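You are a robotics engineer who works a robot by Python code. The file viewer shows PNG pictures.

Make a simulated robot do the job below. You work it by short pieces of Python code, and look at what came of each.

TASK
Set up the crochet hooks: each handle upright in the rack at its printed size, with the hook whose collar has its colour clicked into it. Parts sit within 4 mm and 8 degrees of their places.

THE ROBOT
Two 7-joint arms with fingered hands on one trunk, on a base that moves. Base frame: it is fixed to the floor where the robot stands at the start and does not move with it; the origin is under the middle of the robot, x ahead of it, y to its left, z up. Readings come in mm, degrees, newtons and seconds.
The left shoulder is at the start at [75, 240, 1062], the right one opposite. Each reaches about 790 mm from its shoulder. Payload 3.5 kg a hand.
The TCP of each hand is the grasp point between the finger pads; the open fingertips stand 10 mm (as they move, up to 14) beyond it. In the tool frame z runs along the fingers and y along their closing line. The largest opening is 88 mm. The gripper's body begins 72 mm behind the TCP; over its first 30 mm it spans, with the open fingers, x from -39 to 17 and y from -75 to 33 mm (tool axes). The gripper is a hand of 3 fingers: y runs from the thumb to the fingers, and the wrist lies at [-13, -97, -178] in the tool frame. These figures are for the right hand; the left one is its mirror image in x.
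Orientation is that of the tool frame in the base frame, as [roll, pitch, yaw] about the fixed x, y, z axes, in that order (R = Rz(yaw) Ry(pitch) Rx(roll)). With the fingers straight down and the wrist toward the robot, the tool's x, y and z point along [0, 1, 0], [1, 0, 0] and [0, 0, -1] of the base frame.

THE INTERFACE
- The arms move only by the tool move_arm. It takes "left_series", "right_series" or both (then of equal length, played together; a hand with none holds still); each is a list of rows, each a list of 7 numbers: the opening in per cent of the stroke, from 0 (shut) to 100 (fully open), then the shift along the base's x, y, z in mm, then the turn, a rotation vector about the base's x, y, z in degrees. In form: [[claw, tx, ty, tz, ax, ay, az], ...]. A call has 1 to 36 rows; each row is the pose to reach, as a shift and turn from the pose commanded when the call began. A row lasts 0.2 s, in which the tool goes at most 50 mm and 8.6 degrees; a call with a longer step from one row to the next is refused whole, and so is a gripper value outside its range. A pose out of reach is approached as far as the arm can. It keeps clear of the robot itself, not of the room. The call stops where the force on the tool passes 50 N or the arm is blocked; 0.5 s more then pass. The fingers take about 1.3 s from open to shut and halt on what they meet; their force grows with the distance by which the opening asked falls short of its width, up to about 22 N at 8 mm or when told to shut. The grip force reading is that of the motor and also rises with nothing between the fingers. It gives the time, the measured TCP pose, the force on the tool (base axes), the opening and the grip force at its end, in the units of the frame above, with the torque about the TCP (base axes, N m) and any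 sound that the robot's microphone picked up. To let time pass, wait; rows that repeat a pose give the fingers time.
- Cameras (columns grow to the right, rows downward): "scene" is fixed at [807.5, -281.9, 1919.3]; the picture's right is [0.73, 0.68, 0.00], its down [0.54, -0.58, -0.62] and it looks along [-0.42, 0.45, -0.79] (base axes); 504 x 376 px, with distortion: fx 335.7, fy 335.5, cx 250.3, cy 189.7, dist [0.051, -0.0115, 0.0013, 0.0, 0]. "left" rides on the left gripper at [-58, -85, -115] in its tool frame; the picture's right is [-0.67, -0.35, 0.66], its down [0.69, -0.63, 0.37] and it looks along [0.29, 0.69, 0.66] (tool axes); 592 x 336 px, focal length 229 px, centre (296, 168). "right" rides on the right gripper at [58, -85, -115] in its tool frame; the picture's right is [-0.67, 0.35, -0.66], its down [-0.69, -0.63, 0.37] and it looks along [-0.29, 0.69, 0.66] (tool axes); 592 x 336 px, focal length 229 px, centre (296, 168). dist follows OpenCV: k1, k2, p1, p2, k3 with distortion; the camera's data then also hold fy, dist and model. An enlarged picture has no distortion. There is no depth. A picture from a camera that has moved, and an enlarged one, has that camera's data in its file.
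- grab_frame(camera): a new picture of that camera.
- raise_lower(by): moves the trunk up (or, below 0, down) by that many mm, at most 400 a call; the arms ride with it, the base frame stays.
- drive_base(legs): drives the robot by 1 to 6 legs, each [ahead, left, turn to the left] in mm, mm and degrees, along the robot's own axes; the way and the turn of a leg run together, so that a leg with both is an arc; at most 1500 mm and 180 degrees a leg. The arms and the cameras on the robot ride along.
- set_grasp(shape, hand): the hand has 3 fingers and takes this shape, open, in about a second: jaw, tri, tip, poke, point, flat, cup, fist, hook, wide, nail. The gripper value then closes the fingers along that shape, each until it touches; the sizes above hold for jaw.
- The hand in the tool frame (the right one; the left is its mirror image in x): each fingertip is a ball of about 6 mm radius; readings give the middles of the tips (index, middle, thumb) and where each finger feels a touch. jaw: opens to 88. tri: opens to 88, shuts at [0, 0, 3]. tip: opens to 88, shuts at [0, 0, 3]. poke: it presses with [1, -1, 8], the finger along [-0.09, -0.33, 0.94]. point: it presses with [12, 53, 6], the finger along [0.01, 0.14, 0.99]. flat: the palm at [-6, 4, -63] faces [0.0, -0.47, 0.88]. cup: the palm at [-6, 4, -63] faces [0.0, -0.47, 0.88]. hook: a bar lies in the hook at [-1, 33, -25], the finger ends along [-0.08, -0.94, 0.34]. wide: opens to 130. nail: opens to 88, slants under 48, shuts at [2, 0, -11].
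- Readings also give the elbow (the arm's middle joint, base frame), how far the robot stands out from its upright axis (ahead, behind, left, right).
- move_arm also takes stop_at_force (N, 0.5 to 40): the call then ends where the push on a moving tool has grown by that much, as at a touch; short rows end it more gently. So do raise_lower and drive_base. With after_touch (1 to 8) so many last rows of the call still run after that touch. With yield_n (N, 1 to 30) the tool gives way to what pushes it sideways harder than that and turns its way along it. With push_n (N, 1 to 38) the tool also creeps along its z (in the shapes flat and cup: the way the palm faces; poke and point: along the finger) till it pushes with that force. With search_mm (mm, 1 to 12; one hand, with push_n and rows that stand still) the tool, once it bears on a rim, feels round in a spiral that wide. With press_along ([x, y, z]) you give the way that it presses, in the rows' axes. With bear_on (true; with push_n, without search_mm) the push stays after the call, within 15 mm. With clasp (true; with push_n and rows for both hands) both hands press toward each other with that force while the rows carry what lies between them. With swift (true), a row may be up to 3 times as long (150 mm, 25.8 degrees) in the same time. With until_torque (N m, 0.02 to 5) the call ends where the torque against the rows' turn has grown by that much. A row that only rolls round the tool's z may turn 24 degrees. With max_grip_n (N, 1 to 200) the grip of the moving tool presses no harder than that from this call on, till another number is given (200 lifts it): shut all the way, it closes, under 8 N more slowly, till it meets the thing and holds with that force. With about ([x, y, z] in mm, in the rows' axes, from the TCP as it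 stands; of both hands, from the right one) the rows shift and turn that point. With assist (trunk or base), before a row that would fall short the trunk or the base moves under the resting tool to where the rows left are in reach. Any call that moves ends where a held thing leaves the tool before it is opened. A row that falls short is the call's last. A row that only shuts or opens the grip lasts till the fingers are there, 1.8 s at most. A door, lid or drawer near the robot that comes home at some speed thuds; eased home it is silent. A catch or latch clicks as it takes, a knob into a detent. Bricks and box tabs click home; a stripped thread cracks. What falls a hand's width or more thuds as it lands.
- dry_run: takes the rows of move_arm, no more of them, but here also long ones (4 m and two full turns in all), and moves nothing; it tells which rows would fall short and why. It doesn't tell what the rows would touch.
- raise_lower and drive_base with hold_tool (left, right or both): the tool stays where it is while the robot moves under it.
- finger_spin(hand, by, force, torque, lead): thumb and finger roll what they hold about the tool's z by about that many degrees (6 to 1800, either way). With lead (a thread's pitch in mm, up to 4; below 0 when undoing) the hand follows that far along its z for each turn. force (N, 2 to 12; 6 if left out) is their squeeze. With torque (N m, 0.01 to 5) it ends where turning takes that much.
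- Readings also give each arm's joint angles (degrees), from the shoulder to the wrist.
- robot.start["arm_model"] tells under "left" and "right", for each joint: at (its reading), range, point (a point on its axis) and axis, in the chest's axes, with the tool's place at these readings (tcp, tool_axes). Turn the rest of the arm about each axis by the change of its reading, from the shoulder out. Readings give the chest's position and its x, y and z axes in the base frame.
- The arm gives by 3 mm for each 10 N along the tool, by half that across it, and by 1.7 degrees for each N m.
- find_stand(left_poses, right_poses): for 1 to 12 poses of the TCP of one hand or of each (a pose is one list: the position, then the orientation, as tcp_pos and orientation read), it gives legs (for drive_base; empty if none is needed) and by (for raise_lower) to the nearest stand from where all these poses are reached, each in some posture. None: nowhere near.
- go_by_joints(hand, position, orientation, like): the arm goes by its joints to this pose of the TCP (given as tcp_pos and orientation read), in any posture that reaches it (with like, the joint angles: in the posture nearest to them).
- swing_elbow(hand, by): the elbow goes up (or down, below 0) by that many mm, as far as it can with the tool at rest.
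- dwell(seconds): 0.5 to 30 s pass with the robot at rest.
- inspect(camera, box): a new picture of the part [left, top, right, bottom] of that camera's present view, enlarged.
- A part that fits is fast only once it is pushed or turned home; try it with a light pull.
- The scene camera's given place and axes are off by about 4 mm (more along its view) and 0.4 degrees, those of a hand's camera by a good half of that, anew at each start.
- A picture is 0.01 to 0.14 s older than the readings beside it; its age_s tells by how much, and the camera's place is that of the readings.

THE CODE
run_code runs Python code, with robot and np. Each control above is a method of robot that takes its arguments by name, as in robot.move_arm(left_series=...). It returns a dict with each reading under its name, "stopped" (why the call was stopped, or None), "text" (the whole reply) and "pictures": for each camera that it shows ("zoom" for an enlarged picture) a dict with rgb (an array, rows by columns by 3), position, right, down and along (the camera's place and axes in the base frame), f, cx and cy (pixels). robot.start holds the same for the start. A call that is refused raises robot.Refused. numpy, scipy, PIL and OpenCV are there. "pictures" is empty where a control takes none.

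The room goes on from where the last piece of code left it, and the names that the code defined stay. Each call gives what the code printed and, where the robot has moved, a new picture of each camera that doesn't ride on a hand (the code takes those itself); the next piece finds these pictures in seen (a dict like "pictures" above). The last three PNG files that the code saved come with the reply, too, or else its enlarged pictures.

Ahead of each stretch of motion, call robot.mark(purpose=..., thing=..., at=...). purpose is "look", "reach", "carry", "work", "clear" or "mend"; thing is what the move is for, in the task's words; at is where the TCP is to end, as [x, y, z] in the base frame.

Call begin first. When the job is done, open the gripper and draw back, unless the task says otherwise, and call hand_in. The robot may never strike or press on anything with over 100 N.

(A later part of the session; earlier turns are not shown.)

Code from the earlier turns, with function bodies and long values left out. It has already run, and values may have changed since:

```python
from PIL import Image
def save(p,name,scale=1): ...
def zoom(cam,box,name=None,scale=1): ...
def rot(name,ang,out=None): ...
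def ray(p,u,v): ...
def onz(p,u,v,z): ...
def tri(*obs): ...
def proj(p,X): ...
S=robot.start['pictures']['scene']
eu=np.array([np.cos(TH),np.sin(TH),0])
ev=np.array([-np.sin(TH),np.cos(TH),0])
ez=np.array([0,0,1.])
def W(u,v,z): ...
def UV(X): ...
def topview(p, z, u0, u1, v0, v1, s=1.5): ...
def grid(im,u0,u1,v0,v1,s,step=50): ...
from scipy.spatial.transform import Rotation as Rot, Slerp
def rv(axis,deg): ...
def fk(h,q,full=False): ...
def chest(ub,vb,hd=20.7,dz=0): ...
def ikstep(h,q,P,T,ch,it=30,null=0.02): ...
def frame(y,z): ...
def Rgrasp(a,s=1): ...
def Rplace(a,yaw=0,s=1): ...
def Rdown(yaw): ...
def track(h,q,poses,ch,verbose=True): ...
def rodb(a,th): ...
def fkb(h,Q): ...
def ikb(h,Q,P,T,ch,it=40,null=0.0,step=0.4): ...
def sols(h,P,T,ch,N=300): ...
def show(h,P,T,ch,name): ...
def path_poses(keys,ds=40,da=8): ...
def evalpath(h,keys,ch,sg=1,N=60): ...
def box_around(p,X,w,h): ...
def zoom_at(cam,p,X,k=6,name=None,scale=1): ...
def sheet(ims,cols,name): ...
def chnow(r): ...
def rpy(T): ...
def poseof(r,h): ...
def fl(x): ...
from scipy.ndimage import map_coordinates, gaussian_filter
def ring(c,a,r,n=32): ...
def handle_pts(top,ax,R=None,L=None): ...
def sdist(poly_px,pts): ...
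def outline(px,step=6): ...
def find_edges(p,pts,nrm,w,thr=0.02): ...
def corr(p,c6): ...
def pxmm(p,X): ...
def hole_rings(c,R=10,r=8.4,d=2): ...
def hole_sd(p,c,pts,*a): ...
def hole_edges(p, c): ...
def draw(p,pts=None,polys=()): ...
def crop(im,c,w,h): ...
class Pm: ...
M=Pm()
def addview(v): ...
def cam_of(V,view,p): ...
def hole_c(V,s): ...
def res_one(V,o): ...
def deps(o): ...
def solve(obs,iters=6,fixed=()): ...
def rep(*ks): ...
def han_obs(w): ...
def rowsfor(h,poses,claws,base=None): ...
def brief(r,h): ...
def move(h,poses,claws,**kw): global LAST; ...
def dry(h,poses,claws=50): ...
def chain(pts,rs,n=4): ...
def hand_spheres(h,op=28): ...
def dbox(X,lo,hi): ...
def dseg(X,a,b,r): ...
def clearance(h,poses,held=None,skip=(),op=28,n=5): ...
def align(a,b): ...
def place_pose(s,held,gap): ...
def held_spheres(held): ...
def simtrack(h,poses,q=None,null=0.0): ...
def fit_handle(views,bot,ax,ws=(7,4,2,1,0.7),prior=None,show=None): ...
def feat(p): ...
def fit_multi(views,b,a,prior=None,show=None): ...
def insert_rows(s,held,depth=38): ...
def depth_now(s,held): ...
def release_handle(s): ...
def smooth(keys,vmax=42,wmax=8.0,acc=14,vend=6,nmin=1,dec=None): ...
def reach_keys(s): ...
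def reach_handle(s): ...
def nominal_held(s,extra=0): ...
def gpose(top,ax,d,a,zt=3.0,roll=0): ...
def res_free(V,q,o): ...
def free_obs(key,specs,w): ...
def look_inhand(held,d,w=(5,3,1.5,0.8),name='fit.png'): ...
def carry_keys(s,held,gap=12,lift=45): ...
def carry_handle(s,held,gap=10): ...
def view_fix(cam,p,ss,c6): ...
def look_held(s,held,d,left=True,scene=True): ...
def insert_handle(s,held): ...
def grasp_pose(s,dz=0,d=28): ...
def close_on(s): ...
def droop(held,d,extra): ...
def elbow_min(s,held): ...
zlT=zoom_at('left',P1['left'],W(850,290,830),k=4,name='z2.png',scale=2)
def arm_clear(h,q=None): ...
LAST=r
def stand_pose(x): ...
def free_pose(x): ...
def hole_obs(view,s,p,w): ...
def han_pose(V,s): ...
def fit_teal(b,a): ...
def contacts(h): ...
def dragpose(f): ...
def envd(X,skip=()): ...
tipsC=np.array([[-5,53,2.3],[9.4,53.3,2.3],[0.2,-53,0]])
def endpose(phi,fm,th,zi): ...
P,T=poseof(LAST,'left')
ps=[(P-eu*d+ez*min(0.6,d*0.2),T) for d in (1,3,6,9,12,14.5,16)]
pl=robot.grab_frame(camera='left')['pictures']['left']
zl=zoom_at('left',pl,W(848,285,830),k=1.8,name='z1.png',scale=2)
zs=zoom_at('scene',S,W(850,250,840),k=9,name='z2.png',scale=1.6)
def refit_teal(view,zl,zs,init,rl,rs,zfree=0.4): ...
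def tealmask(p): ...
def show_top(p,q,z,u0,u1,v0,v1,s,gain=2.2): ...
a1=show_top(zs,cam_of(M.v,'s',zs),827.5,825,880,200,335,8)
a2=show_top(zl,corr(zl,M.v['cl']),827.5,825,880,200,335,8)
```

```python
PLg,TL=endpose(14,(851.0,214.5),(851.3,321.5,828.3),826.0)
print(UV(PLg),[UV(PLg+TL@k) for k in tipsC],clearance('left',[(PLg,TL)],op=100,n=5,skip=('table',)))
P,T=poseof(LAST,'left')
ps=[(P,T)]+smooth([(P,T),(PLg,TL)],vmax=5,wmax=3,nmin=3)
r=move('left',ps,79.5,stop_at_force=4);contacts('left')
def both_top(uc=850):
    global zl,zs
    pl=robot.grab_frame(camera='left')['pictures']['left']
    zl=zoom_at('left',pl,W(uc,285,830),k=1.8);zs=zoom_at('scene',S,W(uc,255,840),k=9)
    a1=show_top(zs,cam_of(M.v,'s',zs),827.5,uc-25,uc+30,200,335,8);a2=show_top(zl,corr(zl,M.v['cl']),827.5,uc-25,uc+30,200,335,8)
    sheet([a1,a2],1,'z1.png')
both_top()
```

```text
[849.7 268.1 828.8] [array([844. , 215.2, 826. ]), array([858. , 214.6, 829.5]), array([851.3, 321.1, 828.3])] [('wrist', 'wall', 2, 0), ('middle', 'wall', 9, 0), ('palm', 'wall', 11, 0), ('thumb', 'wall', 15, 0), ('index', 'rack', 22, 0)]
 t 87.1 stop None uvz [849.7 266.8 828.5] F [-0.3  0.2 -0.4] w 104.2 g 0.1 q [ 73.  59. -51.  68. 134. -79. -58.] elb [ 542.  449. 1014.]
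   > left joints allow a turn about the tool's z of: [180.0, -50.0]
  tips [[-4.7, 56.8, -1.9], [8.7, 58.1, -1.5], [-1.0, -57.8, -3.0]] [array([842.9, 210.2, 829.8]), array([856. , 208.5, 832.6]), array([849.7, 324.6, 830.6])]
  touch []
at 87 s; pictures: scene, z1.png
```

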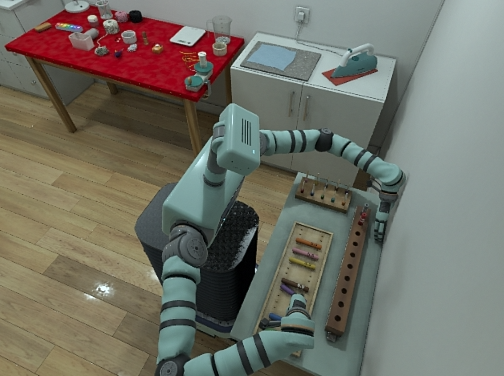

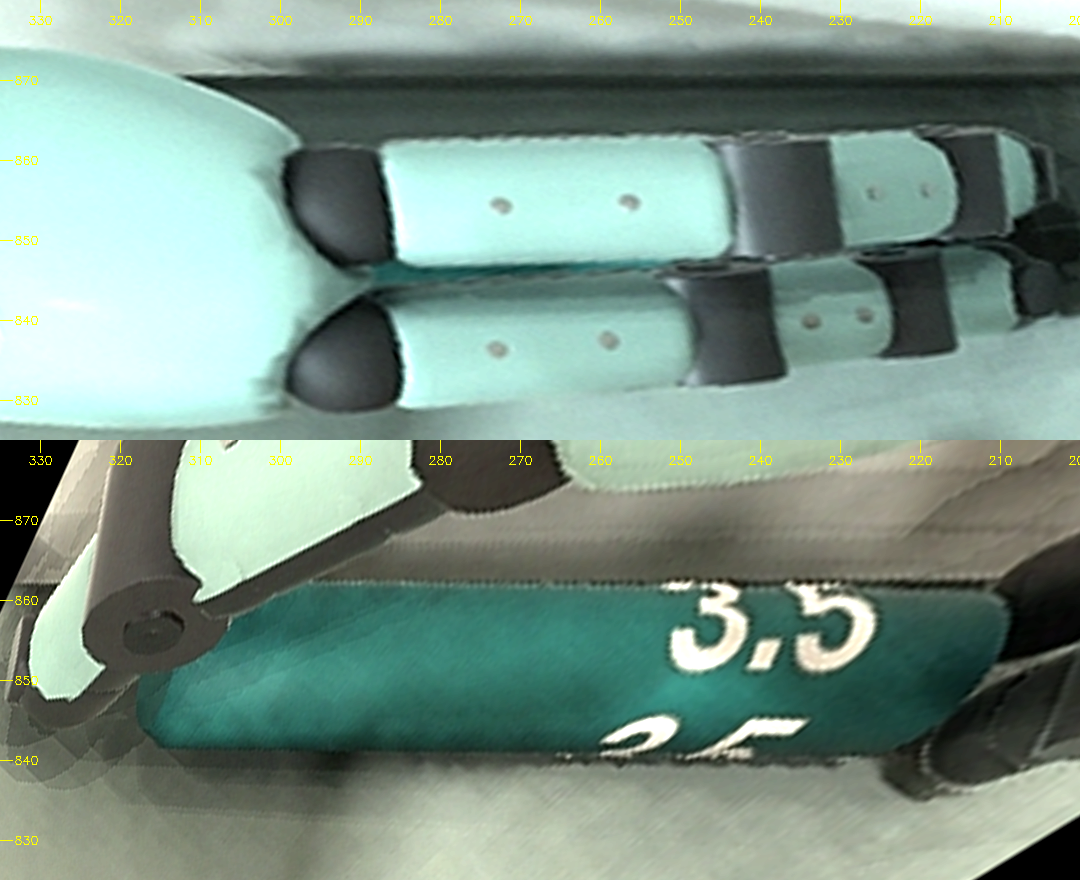

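```python
P,T=poseof(LAST,'left');P2=P-eu*0.7+ev*0.6
r=move('left',[(P2,T)]*4,68.5,max_grip_n=7);contacts('left')
both_top()
```

```text
t 88.8 stop None uvz [849.1 268.3 828.3] F [-0.3  0.4  1.5] w 88.3 g 1.2 q [ 73.  59. -51.  69. 134. -79. -58.] elb [ 544.  453. 1015.]
   > left_mean force: [-0.43, 0.01, 1.12]
   > left_touch: [-, [10.3, 50.0, 0.3], [1.3, -43.8, -4.0]]
   > right_mean force: [-0.1, -0.02, 0.01]
   > left joints allow a turn about the tool's z of: [180.0, -50.0]
  tips [[-5.2, 49.5, 2.2], [11.4, 53.5, 1.8], [0.2, -52.6, 1.0]] [array([843.1, 218.9, 825.4]), array([859. , 214.5, 829.7]), array([851.1, 320.8, 826.9])]
  touch [None, array([857.7, 218. , 830.9]), array([850.8, 312.1, 832.1])]
at 89 s; pictures: scene, z1.png
```

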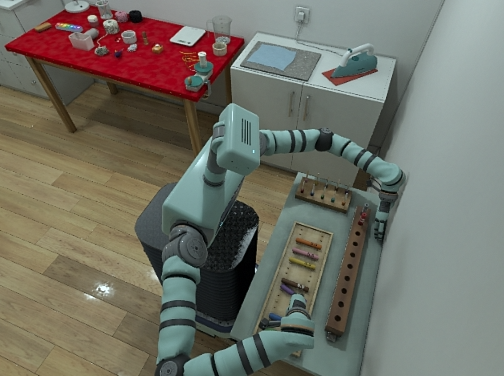

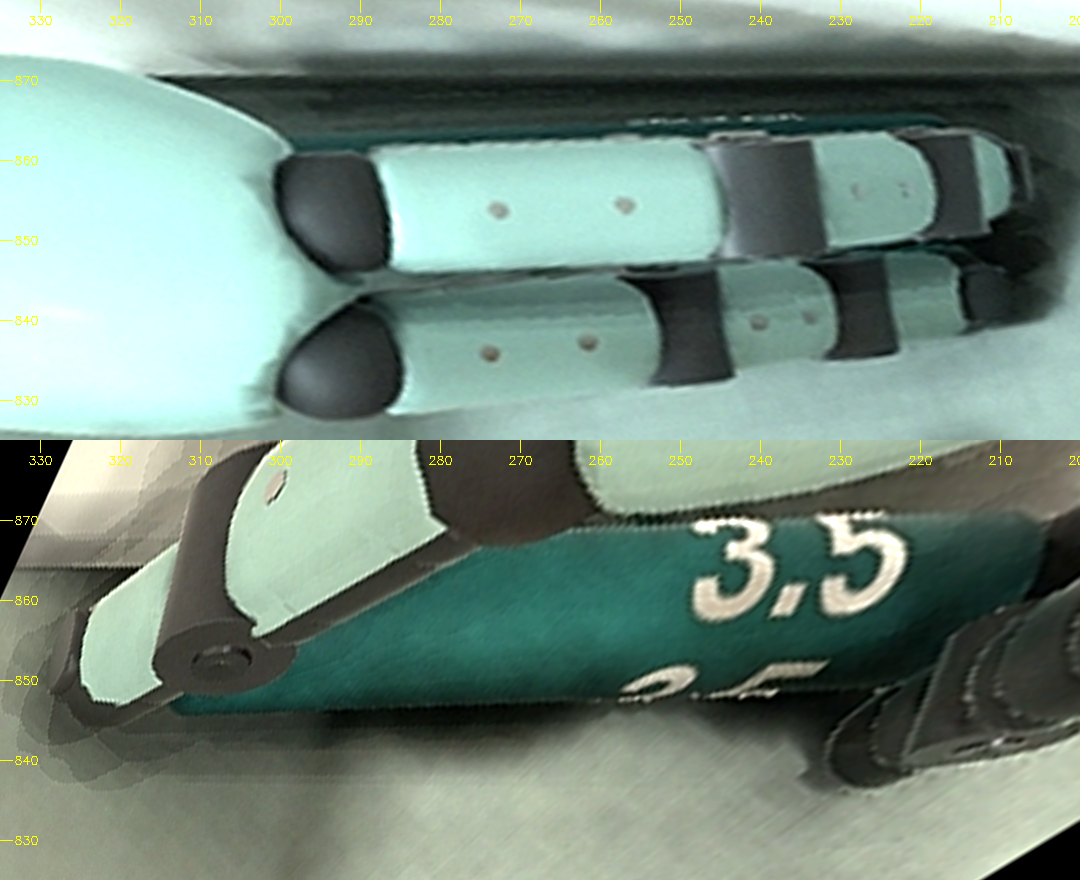

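```python
P,T=poseof(LAST,'left');tips=np.array(LAST['left_fingertips'])
m_=P+T@np.array([10,53.5,1.8])
R=rv(ez,-2.4)@rv(ev,-3)
T2=R@T;P2=m_+R@(P-m_)+ez*0.4
print(UV(T2[:,2]),[UV(P2+T2@k) for k in tipsC],clearance('left',[(P2,T2)],op=100,n=4,skip=('table',)))
r=move('left',[(P,T),(P2,T2),(P2,T2)],[76,76,76],stop_at_force=4)
P,T=poseof(LAST,'left')
r=move('left',[(P,T)]*4,63);contacts('left')
both_top()
```

```text
[ 0.3 -0.  -1. ] [array([843.5, 216. , 825. ]), array([857.3, 214.7, 829.1]), array([855.5, 321.4, 827.9])] [('wrist', 'wall', 3, 0), ('middle', 'wall', 10, 0), ('thumb', 'wall', 11, 0), ('palm', 'wall', 12, 0)]
 t 90.4 stop None uvz [851.6 268.1 828.8] F [-0.5 -0.1 -0.4] w 99.1 g 0.0 q [ 72.  59. -50.  69. 133. -78. -62.] elb [ 542.  449. 1010.]
   > left joints allow a turn about the tool's z of: [180.0, -50.0]
 t 91.9 stop None uvz [851.4 268.5 829.3] F [-0.5  1.2  2.5] w 82.0 g 4.7 q [ 72.  59. -50.  69. 133. -78. -62.] elb [ 542.  449. 1010.]
   > left_mean force: [-0.16, -0.24, 1.16]
   > left_touch: [[-7.5, 48.6, 8.8], [9.9, 49.3, -1.8], [-0.1, -46.5, -4.7]]
   > right_mean force: [0.07, -0.01, -0.13]
   > left joints allow a turn about the tool's z of: [180.0, -50.0]
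  tips [[-4.4, 44.6, 4.4], [10.3, 51.1, 2.3], [0.3, -49.5, 2.0]] [array([845.3, 224.1, 824.4]), array([858.4, 216.8, 830.7]), array([855.6, 317.8, 826.8])]
  touch [array([843.3, 220.2, 819.4]), array([857. , 218.8, 834.5]), array([853.1, 315. , 833.2])]
at 92 s; pictures: scene, z1.png
```

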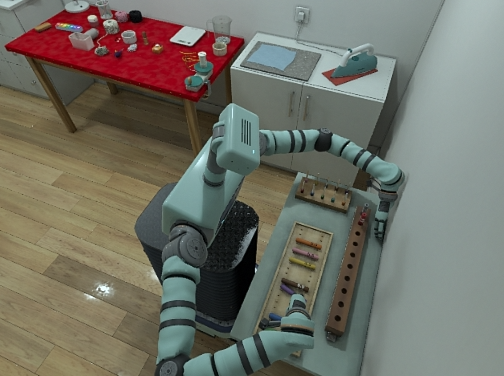

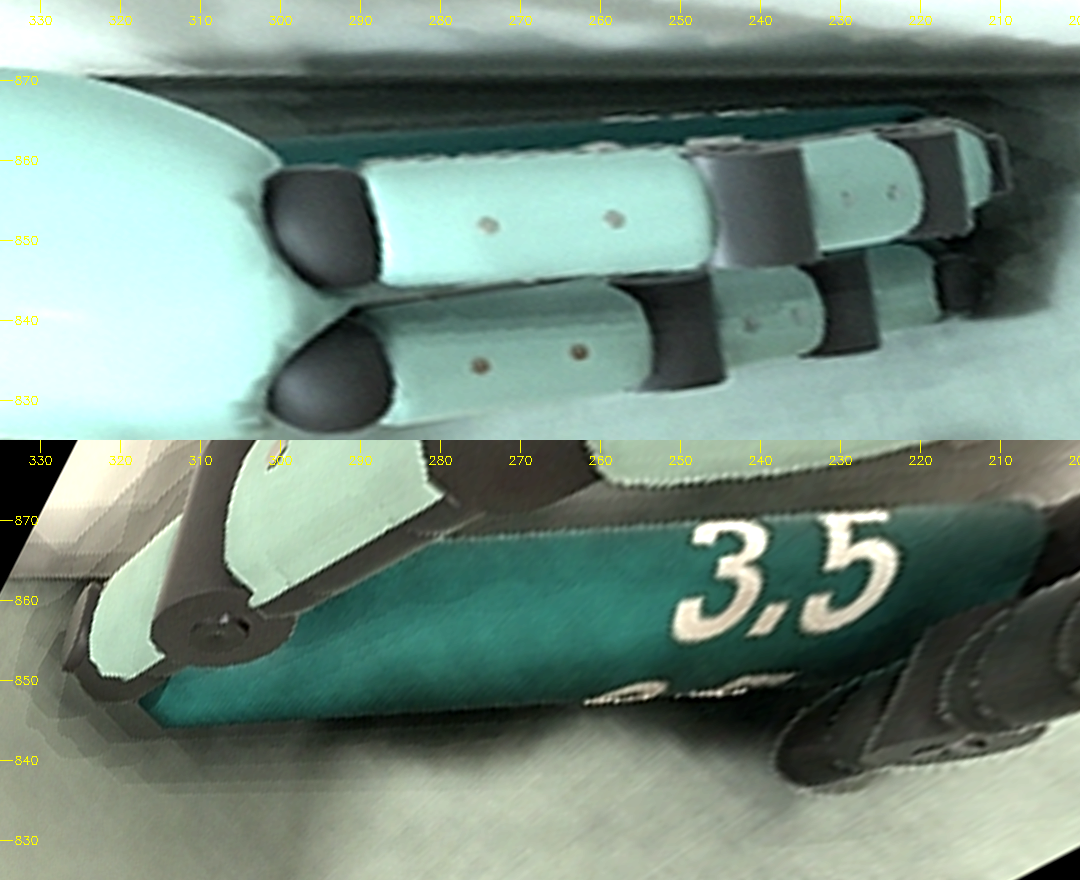

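```python
P,T=poseof(LAST,'left')
r=move('left',[(P+ez*z-eu*d,T) for z,d in ((1.5,0.5),(3.5,3),(5.5,7),(6.5,10),(6.5,10),(6.5,10),(6.5,10))],63);contacts('left')
both_top(842)
```

```text
t 93.8 stop None uvz [842.8 267.6 834.3] F [-0.3  0.1  0.1] w 84.0 g 6.3 q [ 71.  61. -50.  73. 133. -77. -60.] elb [ 533.  463. 1014.]
   > left_mean force: [0.22, -0.11, -0.25]
   > left_touch: [-, [9.7, 50.5, -0.5], [-0.4, -43.6, -4.6]]
   > right_mean force: [-0.15, 0.12, -0.24]
   > left joints allow a turn about the tool's z of: [180.0, -50.0]
  tips [[-4.6, 40.1, 5.2], [10.2, 51.9, 2.6], [-0.1, -47.8, 2.2]] [array([837.1, 227.7, 828.5]), array([849.7, 215.1, 835.3]), array([846.6, 315.2, 831.6])]
  touch [None, array([848.4, 216.6, 838.1]), array([844.1, 311.2, 838.1])]
at 94 s; pictures: scene, z1.png
```

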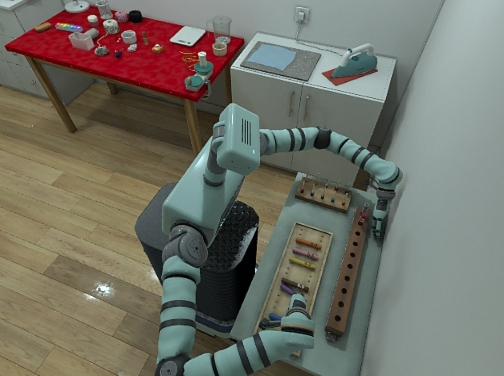

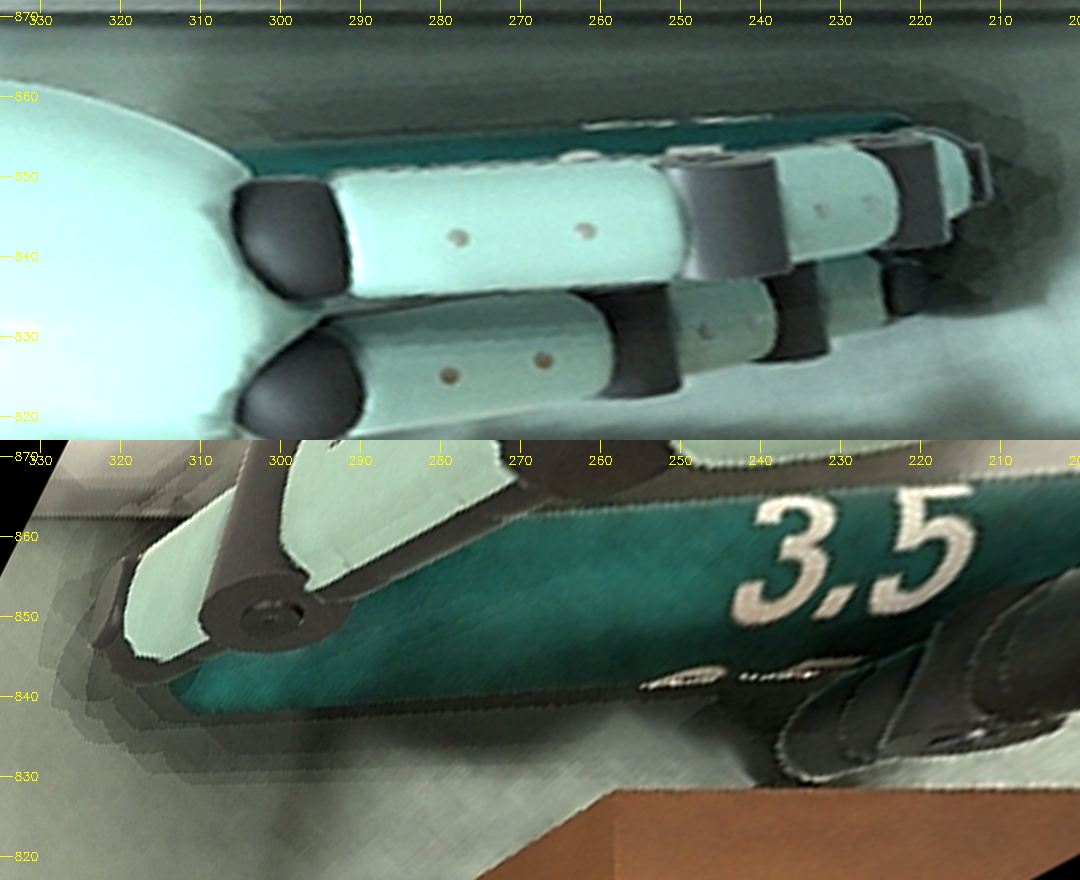

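```python
BOXL=[280,100,500,336]
za=zoom('left',BOXL)
r=robot.dwell(seconds=2.0);LAST=r;brief(r,'left');contacts('left')
zb=zoom('left',BOXL)
ga,gb=[np.clip(z['rgb'].astype(float).mean(2)*2.2,0,255) for z in (za,zb)]
Image.fromarray(np.stack([ga,gb,gb],2).astype(np.uint8)).resize((1184,672),Image.LANCZOS).save('z1.png')
Image.fromarray(np.clip(zb['rgb']*2.0,0,255).astype(np.uint8)).resize((1184,672),Image.LANCZOS).save('z2.png')
```

```text
t 95.8 stop None uvz [842.8 267.6 834.3] F [ 0.4 -0.3 -0.7] w 85.4 g 6.9 q [ 71.  61. -50.  73. 133. -77. -60.] elb [ 533.  463. 1014.]
   > left_mean force: [-0.28, -0.08, -0.06]
   > left_touch: [-, [10.2, 49.0, -0.8], [0.5, -46.4, -3.6]]
   > right_mean force: [0.13, 0.01, -0.02]
  tips [[-4.6, 40.1, 5.2], [9.5, 51.4, 2.6], [0.2, -48.6, 1.7]] [array([837.1, 227.7, 828.5]), array([849. , 215.6, 835.1]), array([846.8, 316. , 832.2])]
  touch [None, array([848.9, 218.1, 838.5]), array([845.5, 313.9, 837.3])]
at 96 s; pictures: scene, z1.png, z2.png
```

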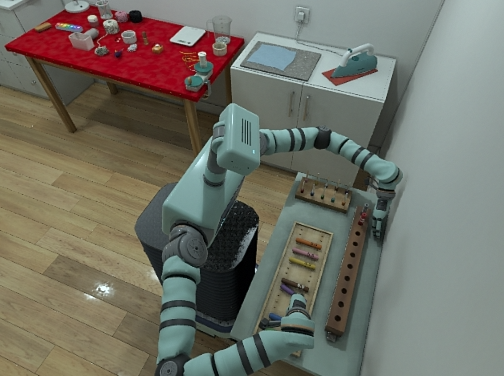

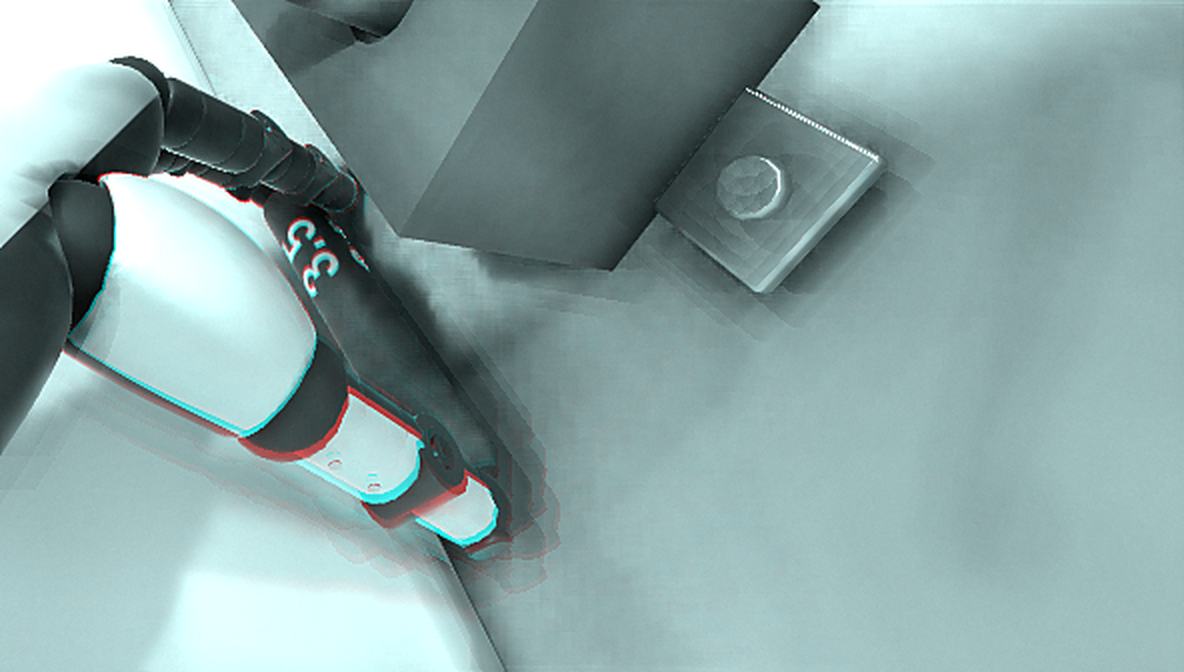

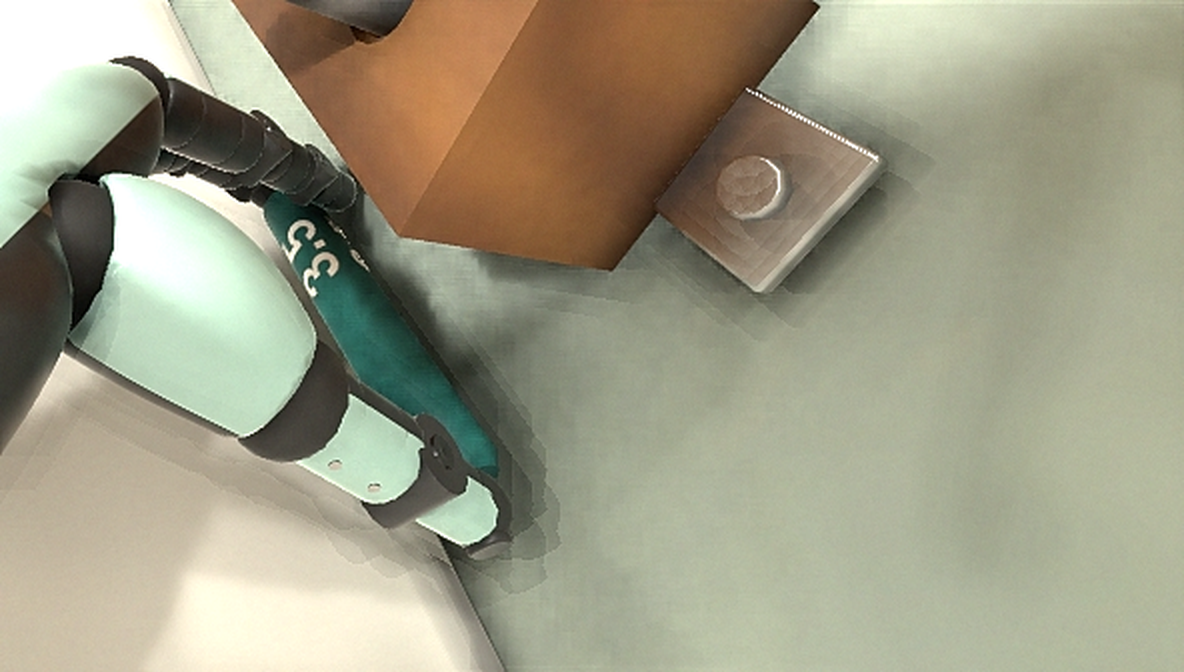

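```python
P,T=poseof(LAST,'left')
hb,ht=np.array([-1.3,-45.5,1.0]),np.array([9.4,49,5.6]);ha=(ht-hb)/np.linalg.norm(ht-hb);hc=(hb+ht)/2
def lay_pose(hc,ha,dz,lean=10):
    T=rv(eu,-lean)@Rdown(0);a=rv(ez,0.5)@eu;T=align(T@ha,a)@T
    return W(621.5,-38.4,835.6+dz)-T@hc,T
Pl,Tl=lay_pose(hc,ha,16);print(UV(Pl),UV(Tl[:,2]))
sl=Slerp([0,1],Rot.from_matrix([T,Tl]))
keys=[(P,T),(P+ez*45-eu*2,T),(W(836,225,905),sl(0.03).as_matrix()),(W(815,135,905),sl(0.12).as_matrix()),(W(745,60,903),sl(0.42).as_matrix()),(W(660,-15,890),sl(0.85).as_matrix()),(Pl+ez*14,Tl),(Pl,Tl)]
ps=smooth(keys,vmax=30,wmax=7,acc=6,dec=5,vend=4);print(len(ps))
hs=chain([hb+ha*4,ht-ha*4],[8,8],10)
print(clearance('left',ps[2:],hs,op=95,n=8));print(dry('left',ps+[lay_pose(hc,ha,0)],63))
o=simtrack('left',ps)
for x in o[::4]+o[-1:]: print(*x,arm_clear('left',x[0]))
```

```text
[619.2 -41.6 855.4] [ 0.  -0.2 -1. ]
23
[('thumb', 'rimnear', 10, 20), ('thumb', 'rack3.0', 14, 5), ('wrist', 'wall', 14, 0), ('thumb', 'trayfloor', 15, 20), ('held', 'trayfloor', 16, 20), ('middle', 'rimfar', 17, 20), ('held', 'wall', 18, 0), ('held', 'rimnear', 18, 20)]
every row is in reach
left fingertips at the last pose, as now bent (base frame): [[633.0, 185.0, 838.0], [639.0, 202.0, 838.0], [545.0, 167.0, 834.0]]
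[ 72.  61. -50.  72. 134. -78. -60.] [ 538.  459. 1016.] 0.0 [(17, 'wall'), (61, 'purple'), (64, 'brown')]
[ 79.  62. -52.  80. 132. -77. -45.] [ 548.  454. 1045.] 0.0 [(28, 'wall'), (90, 'pink'), (94, 'grey')]
[ 84.  58. -60.  96. 110. -61. -13.] [ 566.  431. 1054.] 0.0 [(77, 'wall'), (89, 'grey'), (89, 'pink')]
[ 89.  57. -68. 116.  78. -62.  52.] [ 576.  417. 1068.] 0.0 [(98, 'yellow'), (99, 'pink'), (100, 'green')]
[ 94.  45. -73. 125.  71. -90. 109.] [ 604.  357. 1064.] 0.0 [(94, 'grey'), (95, 'green'), (95, 'yellow')]
[ 100.   30.  -80.  126.   81. -113.  153.] [ 621.  278. 1067.] 0.0 [(99, 'green'), (101, 'blue'), (103, 'red')]
[  98.   30.  -82.  126.   78. -113.  153.] [ 620.  276. 1054.] 0.0 [(87, 'green'), (90, 'blue'), (91, 'teal')]
at 96 s; pictures: scene
```

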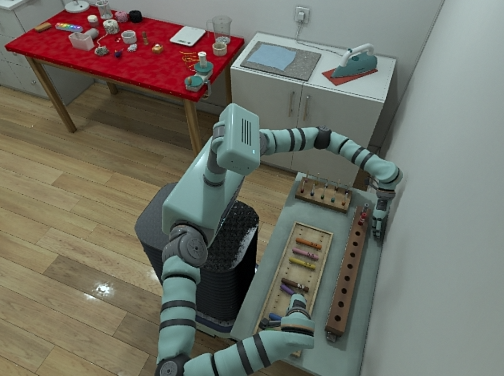

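```python
robot.mark(purpose='mend',thing='handle 3.5',at=fl(lay_pose(hc,ha,1)[0]))
r=move('left',ps,63);contacts('left');print(arm_clear('left'))
P,T=poseof(LAST,'left')
pl=robot.grab_frame(camera='left')['pictures']['left'];pr=robot.grab_frame(camera='right')['pictures']['right']
c_=P+T@hc
zl=zoom_at('left',pl,c_-ez*5,k=1.8);zs=zoom_at('scene',S,c_,k=8);zr=zoom_at('right',pr,c_,k=2.6)
sheet([zl['rgb'],zr['rgb'],zs['rgb']],2,'z1.png')
```

```text
t 97.3 stop stopped in row 6 (left hand): the held thing left the tool; the commanded pose is now the measured one uvz [837.9 250.8 895.7] F [-0.1 -0.3  0. ] w 80.5 g 0.0 q [ 77.  64. -51.  78. 135. -79. -52.] elb [ 538.  464. 1045.]
   > left joints allow a turn about the tool's z of: [190.0, -150.0]
   > stopped in row 6 (left hand): the held thing left the tool; the commanded pose is now the measured one
  tips [[-4.8, 47.0, 4.5], [8.5, 47.2, 3.2], [0.1, -46.8, 2.0]] [array([832.3, 203.9, 890.7]), array([844.7, 203.2, 895.7]), array([840.9, 297.5, 893.2])]
  touch []
[(27, 'wall'), (94, 'pink'), (97, 'brown')]
at 97 s; pictures: scene, z1.png
```

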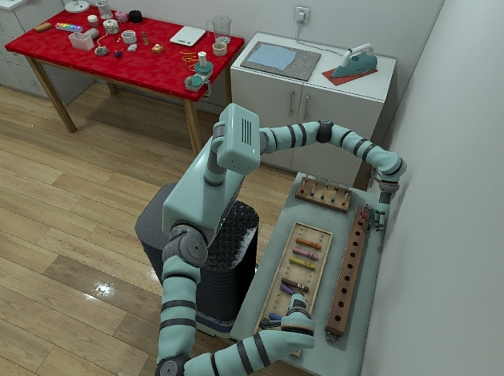

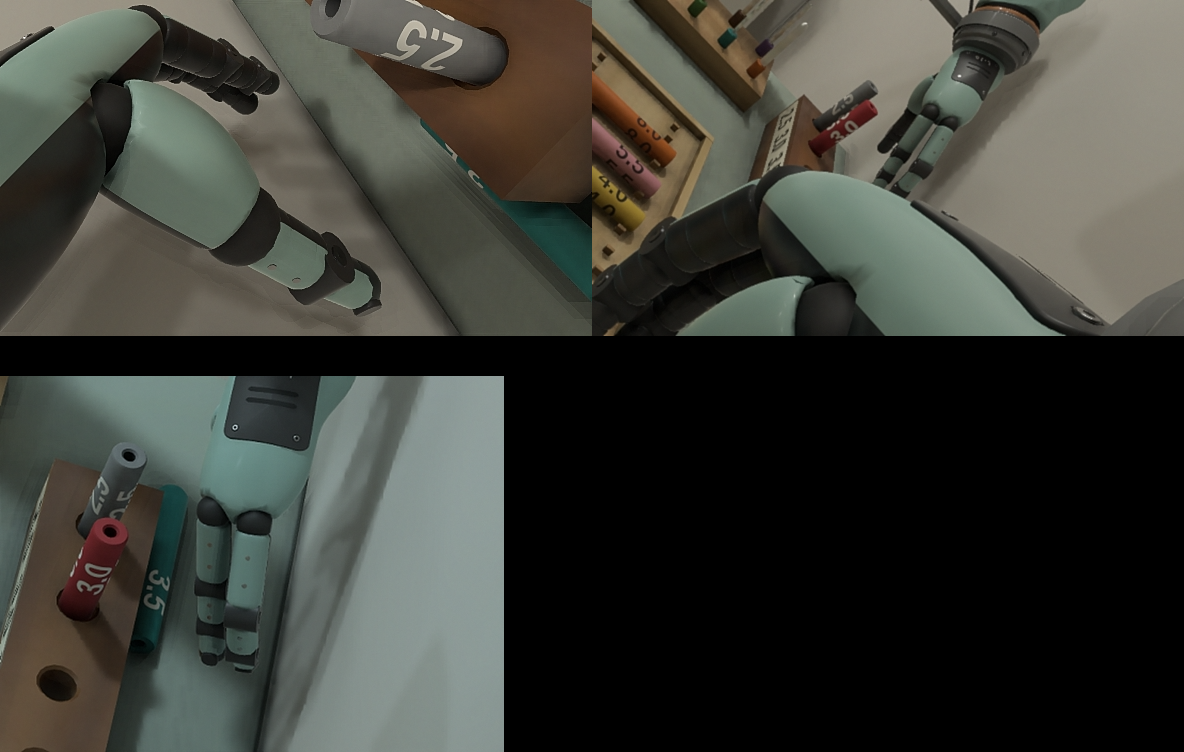

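```python
pl=robot.grab_frame(camera='left')['pictures']['left']
zl=zoom_at('left',pl,W(808,295,828),k=1.6);zs=zoom_at('scene',S,W(808,275,830),k=9)
a1=show_top(zs,cam_of(M.v,'s',zs),827.5,785,840,210,345,8,1.8);a2=show_top(zl,corr(zl,M.v['cl']),827.5,785,840,210,345,8,1.8)
sheet([a1,a2],1,'z1.png')
zs4=zoom_at('scene',S,W(800,380,820),k=6)
ch=chnow(LAST)
def RplaceL(yaw,a=0): return rv(ez,yaw)@frame(ev,eu*np.cos(np.radians(a))-ez*np.sin(np.radians(a)))
for yaw in (-15,-5,5,15):
  for a in (0,8):
    keys=[(W(820,322,830),rv(eu,-a)@Rdown(0)),(W(820,322,900),rv(eu,-a)@Rdown(0)),(W(773,176,975),RplaceL(yaw,a)),(W(773,176,915),RplaceL(yaw,a))]
    print(yaw,a,evalpath('left',keys,ch,-1,N=100))
```

```text
-15 0 (0, 12, 143, 58, array([  46.,   17.,   16.,  100.,   52., -119.,   40.]), array([ 18.,  -8., -16., 120., -48., -58., 148.]))
-15 8 (0, 12, 134, 72, array([  58.,   -2.,   43.,   99.,   38., -123.,   19.]), array([ 21.,  -6., -17., 123., -36., -72., 141.]))
-5 0 (0, 12, 161, 70, array([ 48.,  55., -20., 100.,  71., -93.,  62.]), array([ 21., -11., -19., 115., -58., -70., 160.]))
-5 8 (0, 13, 147, 81, array([  43.,   36.,    3.,   98.,   69., -105.,   51.]), array([ 24.,  -9., -19., 117., -46., -81., 152.]))
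5 0 (0, 3, 183, 79, array([  71.,  -15.,   61.,  101.,   10., -111.,   -7.]), array([ 25., -14., -19., 108., -64., -82., 169.]))
5 8 (0, 10, 232, 43, array([ 91.,  80., -91., 100.,  79., -43.,  69.]), array([ 28., -13., -19., 110., -54., -90., 162.]))
15 0 (26, 2, 184, 83, array([  64.,  -11.,   52.,  101.,   18., -115.,    2.]), array([ 29., -20., -15., 100., -72., -90., 170.]))
15 8 (2, 2, 179, 91, array([  71.,  -12.,   63.,   99.,   20., -118.,   -0.]), array([ 33., -18., -17., 102., -60., -99., 170.]))
at 97 s; pictures: z1.png
```

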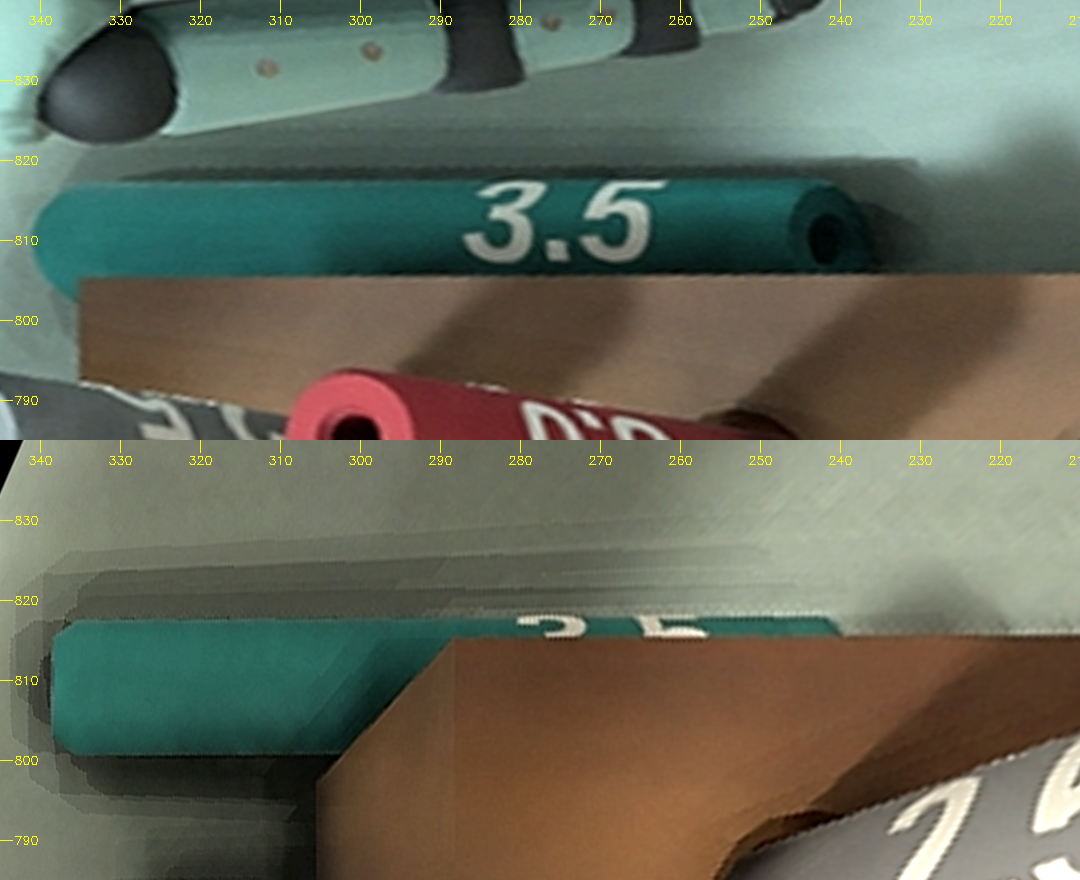

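```python
show('left',W(773,176,918),RplaceL(0,4),ch,'L place')
show('left',W(810,322,830),Rdown(0),ch,'L pick y=0')
for yaw in (45,60,75,90):
    print(yaw,evalpath('left',[(W(810,322,830),Rdown(0)),(W(810,322,960),Rdown(0)),(W(650,230,950),Rdown(yaw*0.8)),(W(610,228,830),Rdown(yaw))],ch,-1,N=100))
for psi in (0,-15,-30,-45):
    print('R',psi,evalpath('right',[(W(650,210,830),rv(ez,psi)@Rgrasp(3)),(W(650,210,900),rv(ez,psi)@Rgrasp(3)),(W(773,176,960),Rplace(6,32)),(W(773,176,912),Rplace(6,32))],ch,1,N=100))
```

```text
L place 152
    [ 28.  -4. -24. 113.  79.  92. -68.] elbow [389. 216. 771.] m 19.0
    [ 55.  31. -57. 115.  67. 162. -88.] elbow [526. 354. 868.] m 2.0
    [ 133.   14. -143.  114. -162.  122.   35.] elbow [ 585.  165. 1192.] m 2.0
    [ 135.   12. -145.  114. -157.  118.   40.] elbow [ 579.  151. 1195.] m 2.0
    [ 28.  -4. -24. 113. -47. -91. 166.] elbow [388. 215. 771.] m 6.0
    [ 22. -19. -15. 113. -63. -71. 155.] elbow [352. 150. 781.] m 4.0
    [  55.   31.  -57.  115.   31. -162. -123.] elbow [526. 354. 869.] m 2.0
    [ 135.   12. -145.  114.  102. -118.  -61.] elbow [ 579.  151. 1195.] m 2.0
L pick y=0 155
    [ 48.   8.  25. 102. 140. 123. 126.] elbow [499. 277. 825.] m 24.0
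    [ 75. -18.  68. 104. 115. 109.  96.] elbow [539. 129. 909.] m 5.0
    [  67.   75.  -56.  103. -143.   69. -146.] elbow [ 486.  508. 1041.] m 21.0
    [ 129.   67. -145.  103. -131.   26.  -97.] elbow [ 531.  428. 1209.] m 2.0
    [  47.   10.   23.  102.   47. -123.   34.] elbow [497. 288. 824.] m 33.0
    [  72.  -17.   63.  104.   10. -112.   -9.] elbow [535. 139. 895.] m 6.0
    [ 84.  79. -80. 104.  74. -58.  75.] elbow [ 495.  503. 1090.] m 40.0
    [ 129.   67. -145.  103.   62.  -26.   96.] elbow [ 530.  428. 1209.] m 2.0
45 (46, 2, 147, 31, array([-58., 145.,  47.,  94.,  79., -31.,  77.]), array([ -57.,  145.,   61.,  136.,   96., -100.,  170.]))
60 (59, 2, 140, 123, array([  48.,    8.,   25.,  102.,   46., -123.,   32.]), array([  25.,  -21.,   -8.,  135.,   -7., -149.,   90.]))
75 (62, 2, 164, 122, array([  47.,   12.,   21.,  102.,   49., -123.,   36.]), array([  29.,  -21.,   -4.,  130.,  -13., -153.,  103.]))
90 (74, 2, 154, 123, array([  49.,    6.,   27.,  103.,   44., -123.,   30.]), array([  34.,  -21.,    2.,  125.,  -18., -157.,  117.]))
R 0 (0, 24, 120, 0, array([ 121.,   15., -108.,   80.,  -51.,   28.,  147.]), array([ 103.,   33., -102.,   96.,  -49.,  -31.,   74.]))
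R -15 (0, 20, 119, 3, array([ 138.,    8., -127.,   86.,    5.,    8.,  130.]), array([ 97.,  34., -93.,  96., -48., -24.,  62.]))
R -30 (0, 13, 171, 4, array([ 147.,    1., -134.,   91.,  121.,    4.,   39.]), array([ 87.,  33., -81.,  96., -36., -16.,  36.]))
R -45 (32, 2, 224, 3, array([ 159.,  -11., -142.,   92.,  134.,    9.,   52.]), array([ 110.,   31., -110.,   95.,  112.,   39., -116.]))
at 97 s; pictures: none, as the robot has not moved
```

```python
ql=cam_of(M.v,'l1',zlT)
print('bracket',[UV(onz(ql,u/2,v/2,823)) for u,v in [(655,573),(718,627),(785,560),(722,507)]])
def Tpresent(yaw,b=90): return rv(ez,yaw)@rv(eu,-b)@Rdown(0)
print(UV(Tpresent(0)[:,2]),UV(Tpresent(0)[:,0]))
for pos in [(690,150),(690,90),(740,120)]:
  for yaw in (-20,0,25):
    keys=[(W(811,322,830),Rdown(0)),(W(811,322,960),Rdown(0)),(W(*pos,940),Tpresent(yaw))]
    Q=np.array([[67,65,-50,100,78,-70,68.]]);Q,err,el,mg=ikb('left',Q,*keys[0],ch)
    w=0;mm=99;ez_=9999
    for P_,T_ in path_poses(keys):
        Q,err,el,mg=ikb('left',Q,P_,T_,ch,it=8,null=0.3);w=max(w,err[0]);mm=min(mm,mg[0]);ez_=min(ez_,el[0,2])
    print(pos,yaw,round(w),round(mm),Q[0].round(0),UV(el[0]).round(0),round(ez_))
```

```text
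bracket [array([784.4, 323.1, 823. ]), array([760.2, 323. , 823. ]), array([760.9, 302.8, 823. ]), array([784.6, 302.3, 823. ])]
[-0. -1.  0.] [-0. -0. -1.]
(690, 150) -20 0 30 [ 27.  42.  -5. 109. 134. -59.  44.] [404. 450. 843.] 843
(690, 150) 0 0 20 [ 21.  60. -18. 124. 107. -13.  49.] [374. 512. 902.] 902
(690, 150) 25 0 6 [ 11.  34. -11. 138.  25. -38. 119.] [319. 423. 801.] 801
(690, 90) -20 0 32 [ 32.  43. -17. 111. 125. -46.  44.] [429. 443. 850.] 850
(690, 90) 0 0 18 [ 28.  52. -25. 126.  58. -17.  94.] [406. 478. 871.] 871
(690, 90) 25 0 6 [ 15.  23. -19. 137.  16. -46. 120.] [339. 365. 775.] 775
(740, 120) -20 0 33 [ 37.  38. -10.  98. 131. -60.  43.] [453. 419. 845.] 845
(740, 120) 0 0 28 [ 34.  56. -27. 115.  99. -13.  57.] [429. 487. 898.] 898
(740, 120) 25 0 15 [ 21.  29. -15. 129.  23. -40. 119.] [373. 392. 793.] 793
at 97 s; pictures: none, as the robot has not moved
```

```python
def runpath(h,q,keys,null=0.3):
    Q=np.array([q],float);w=0;mm=99;cl=999;j6=999
    for P_,T_ in path_poses(keys):
        Q,err,el,mg=ikb(h,Q,P_,T_,ch,it=6,null=null);w=max(w,err[0]);mm=min(mm,mg[0]);cl=min(cl,arm_clear(h,Q[0])[0][0]);j6=min(j6,abs(Q[0,5]))
    return round(w),round(mm),cl,round(j6),Q[0].round(0)
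def right_take(PLh,TLh,roll,a=14,dist=58):
    d=-TLh[:,0];z0=TLh[:,1];z0=rv(d,roll)@z0
    z=z0*np.cos(np.radians(a))-d*np.sin(np.radians(a));y=np.cross(z0,-d);T=frame(y,z)
    return PLh+TLh@np.array([0,0,2.5])+d*dist-T@np.array([0,0,1.0]),T
def hands_gap(PL_,TL_,PR_,TR_,opR=40):
    A_=hand_spheres('left',16);B_=hand_spheres('right',opR);out=[]
    for ka,a in A_.items():
        for kb,b in B_.items():
            D=np.linalg.norm((PL_+a[:,:3]@TL_.T)[:,None]-(PR_+b[:,:3]@TR_.T)[None],axis=2)-a[:,3:]-b[:,3];out.append((round(D.min()),ka,kb))
    return sorted(out)[:2]
qLp=ikb('left',np.array([[67,65,-50,100,78,-70,68.]]),W(811,322,830),Rdown(0),ch)[0][0]
for pos in [(720,110,990),(720,60,1010)]:
  for b,yaw,roll in [(45,0,20),(55,0,30),(55,-20,50),(65,-20,50),(70,0,30)]:
    PLh,TLh=W(*pos),Tpresent(yaw,b);PRh,TRh=right_take(PLh,TLh,roll)
    l=runpath('left',qLp,[(W(811,322,830),Rdown(0)),(W(811,322,970),Rdown(0)),(PLh,TLh)])
    r1=runpath('right',LAST['right_joint angles'],[poseof(LAST,'right'),(PRh-TRh[:,2]*50,TRh),(PRh,TRh)])
    r2=runpath('right',r1[4],[(PRh,TRh),(W(773,176,960),Rplace(14,32)),(W(773,176,910),Rplace(14,32))])
    print(pos,b,yaw,roll,'L',l,'\n     R',r1,r2,hands_gap(PLh,TLh,PRh,TRh))
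```

```text
(720, 110, 990) 45 0 20 L (0, 16, 51, 62, array([ 69.,  72., -40., 128.,  82., -62., 109.])) 
     R (7, 2, -37, 23, array([  34.,    7.,  -23.,  122., -137.,   23.,   94.])) (0, 22, -58, 24, array([  61.,   16.,  -41.,   95., -135.,   41.,   79.])) [(38, 'thumb', 'index'), (43, 'index', 'index')]
(720, 110, 990) 55 0 30 L (0, 16, 51, 50, array([ 61.,  72., -35., 128.,  77., -50., 108.])) 
     R (0, 5, -36, 14, array([  47.,   28.,  -32.,  120., -126.,   14.,  102.])) (0, 24, -37, 15, array([  65.,   21.,  -47.,   95., -134.,   34.,   88.])) [(38, 'thumb', 'index'), (44, 'index', 'thumb')]
(720, 110, 990) 55 -20 50 L (0, 30, 51, 52, array([ 61.,  68., -33., 114., 114., -52.,  63.])) 
     R (0, 2, -39, 9, array([  46.,   29.,  -35.,  121., -125.,    9.,   90.])) (0, 23, -41, 9, array([  63.,   19.,  -44.,   95., -134.,   37.,   83.])) [(38, 'thumb', 'index'), (42, 'index', 'thumb')]
(720, 110, 990) 65 -20 50 L (0, 32, 51, 48, array([ 54.,  64., -28., 112., 120., -48.,  57.])) 
     R (0, 3, -33, 28, array([  50.,   27.,  -31.,  123., -138.,   28.,   96.])) (0, 21, -33, 29, array([  64.,   19.,  -45.,   95., -134.,   36.,   85.])) [(38, 'thumb', 'index'), (42, 'index', 'thumb')]
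(720, 110, 990) 70 0 30 L (0, 17, 51, 34, array([ 49.,  69., -30., 127.,  70., -34., 105.])) 
     R (0, 6, -2, 33, array([  56.,   31.,  -32.,  122., -139.,   33.,  108.])) (0, 22, -8, 33, array([  66.,   22.,  -49.,   95., -133.,   33.,   90.])) [(38, 'thumb', 'index'), (44, 'index', 'thumb')]
(720, 60, 1010) 45 0 20 L (0, 18, 51, 71, array([ 78.,  63., -44., 126.,  81., -71., 119.])) 
     R (13, 2, -29, 22, array([  34.,   16.,  -18.,  127., -135.,   24.,  102.])) (0, 17, -50, 26, array([  62.,   18.,  -43.,   95., -134.,   38.,   82.])) [(38, 'thumb', 'index'), (43, 'index', 'index')]
(720, 60, 1010) 55 0 30 L (0, 17, 51, 61, array([ 69.,  63., -39., 127.,  74., -61., 119.])) 
     R (0, 5, 27, 8, array([  48.,   41.,  -30.,  124., -119.,    8.,  108.])) (0, 20, 1, 9, array([  67.,   22.,  -50.,   95., -133.,   32.,   92.])) [(38, 'thumb', 'index'), (44, 'index', 'thumb')]
(720, 60, 1010) 55 -20 50 L (0, 30, 51, 55, array([ 69.,  61., -36., 114., 105., -55.,  75.])) 
     R (1, 2, 18, 4, array([  47.,   41.,  -32.,  126., -120.,    4.,   98.])) (0, 18, -18, 4, array([  64.,   20.,  -46.,   95., -134.,   35.,   87.])) [(38, 'thumb', 'index'), (42, 'index', 'thumb')]
(720, 60, 1010) 65 -20 50 L (0, 31, 49, 47, array([ 62.,  59., -33., 113., 109., -47.,  70.])) 
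     R (0, 3, 28, 22, array([  51.,   40.,  -29.,  127., -130.,   22.,  102.])) (0, 17, -3, 23, array([  66.,   21.,  -48.,   95., -133.,   33.,   89.])) [(38, 'thumb', 'index'), (42, 'index', 'thumb')]
(720, 60, 1010) 70 0 30 L (0, 17, 36, 46, array([ 57.,  60., -32., 127.,  64., -46., 118.])) 
     R (0, 6, 61, 27, array([  57.,   45.,  -30.,  126., -128.,   27.,  112.])) (0, 18, 6, 28, array([  68.,   23.,  -51.,   95., -134.,   30.,   94.])) [(38, 'thumb', 'index'), (44, 'index', 'thumb')]
at 97 s; pictures: none, as the robot has not moved
```

```python
for pos in [(730,60,1030),(740,20,1060),(740,90,1070)]:
  for b,yaw,roll in [(80,-20,50),(90,-25,55),(90,-10,40)]:
    PLh,TLh=W(*pos),Tpresent(yaw,b);PRh,TRh=right_take(PLh,TLh,roll)
    l=runpath('left',qLp,[(W(811,322,830),Rdown(0)),(W(811,322,970),Rdown(0)),(PLh,TLh)],0.05)
    r1=runpath('right',LAST['right_joint angles'],[poseof(LAST,'right'),(PRh-TRh[:,2]*50,TRh),(PRh,TRh)],0.05)
    r2=runpath('right',r1[4],[(PRh,TRh),(W(773,176,960),Rplace(14,32)),(W(773,176,910),Rplace(14,32))],0.05)
    print(pos,b,yaw,roll,'L',l,'\n     R',r1,r2,hands_gap(PLh,TLh,PRh,TRh))
```

```text
(730, 60, 1030) 80 -20 50 L (0, 35, 21, 41, array([ 57.,  55., -29., 109., 119., -41.,  61.])) 
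     R (0, 8, 129, 32, array([  72.,   52.,  -39.,  124., -130.,   32.,  118.])) (0, 20, 33, 24, array([  73.,   27.,  -58.,   95., -136.,   24.,  106.])) [(38, 'thumb', 'index'), (42, 'index', 'thumb')]
(730, 60, 1030) 90 -25 55 L (0, 31, -15, 45, array([ 53.,  48., -25., 104., 133., -45.,  50.])) 
     R (0, 12, 154, 43, array([  81.,   52.,  -42.,  121., -124.,   43.,  112.])) (0, 23, 30, 25, array([  72.,   27.,  -57.,   95., -136.,   25.,  105.])) [(38, 'thumb', 'index'), (42, 'index', 'thumb')]
(730, 60, 1030) 90 -10 40 L (0, 27, 7, 22, array([ 51.,  56., -31., 117.,  94., -22.,  78.])) 
     R (0, 12, 154, 43, array([  81.,   52.,  -42.,  121., -124.,   43.,  112.])) (0, 23, 30, 25, array([  72.,   27.,  -57.,   95., -136.,   25.,  105.])) [(38, 'thumb', 'index'), (43, 'index', 'thumb')]
(740, 20, 1060) 80 -20 50 L (0, 37, 20, 41, array([ 65.,  50., -32., 107., 110., -41.,  71.])) 
     R (0, 11, 157, 31, array([  72.,   59.,  -33.,  123., -111.,   31.,  105.])) (0, 21, 26, 25, array([  72.,   26.,  -57.,   95., -135.,   25.,  103.])) [(38, 'thumb', 'index'), (42, 'index', 'thumb')]
(740, 20, 1060) 90 -25 55 L (0, 39, -17, 43, array([ 61.,  44., -28., 102., 125., -43.,  58.])) 
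     R (0, 15, 158, 45, array([  80.,   58.,  -35.,  119., -110.,   45.,  101.])) (0, 25, 24, 26, array([  71.,   26.,  -56.,   95., -135.,   26.,  102.])) [(38, 'thumb', 'index'), (42, 'index', 'thumb')]
(740, 20, 1060) 90 -10 40 L (0, 29, 3, 27, array([ 59.,  50., -32., 115.,  80., -27.,  96.])) 
     R (0, 15, 158, 45, array([  80.,   58.,  -35.,  119., -110.,   45.,  100.])) (0, 25, 24, 26, array([  71.,   26.,  -56.,   95., -135.,   26.,  102.])) [(38, 'thumb', 'index'), (43, 'index', 'thumb')]
(740, 90, 1070) 80 -20 50 L (0, 36, 51, 46, array([ 60.,  59., -25., 106., 128., -46.,  60.])) 
     R (0, 12, 144, 35, array([  82.,   48.,  -41.,  119., -131.,   35.,  120.])) (0, 25, 37, 23, array([  74.,   28.,  -59.,   95., -137.,   23.,  108.])) [(38, 'thumb', 'index'), (42, 'index', 'thumb')]
(740, 90, 1070) 90 -25 55 L (0, 25, 21, 49, array([ 56.,  52., -22., 102., 139., -49.,  52.])) 
     R (0, 16, 158, 46, array([  90.,   48.,  -43.,  114., -123.,   46.,  112.])) (0, 28, 32, 24, array([  73.,   27.,  -58.,   95., -136.,   24.,  106.])) [(38, 'thumb', 'index'), (42, 'index', 'thumb')]
(740, 90, 1070) 90 -10 40 L (0, 29, 45, 25, array([ 54.,  61., -27., 115., 109., -25.,  72.])) 
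     R (0, 17, 158, 46, array([  90.,   48.,  -43.,  114., -123.,   46.,  112.])) (0, 28, 32, 24, array([  73.,   27.,  -58.,   95., -136.,   24.,  106.])) [(38, 'thumb', 'index'), (43, 'index', 'thumb')]
at 97 s; pictures: none, as the robot has not moved
```

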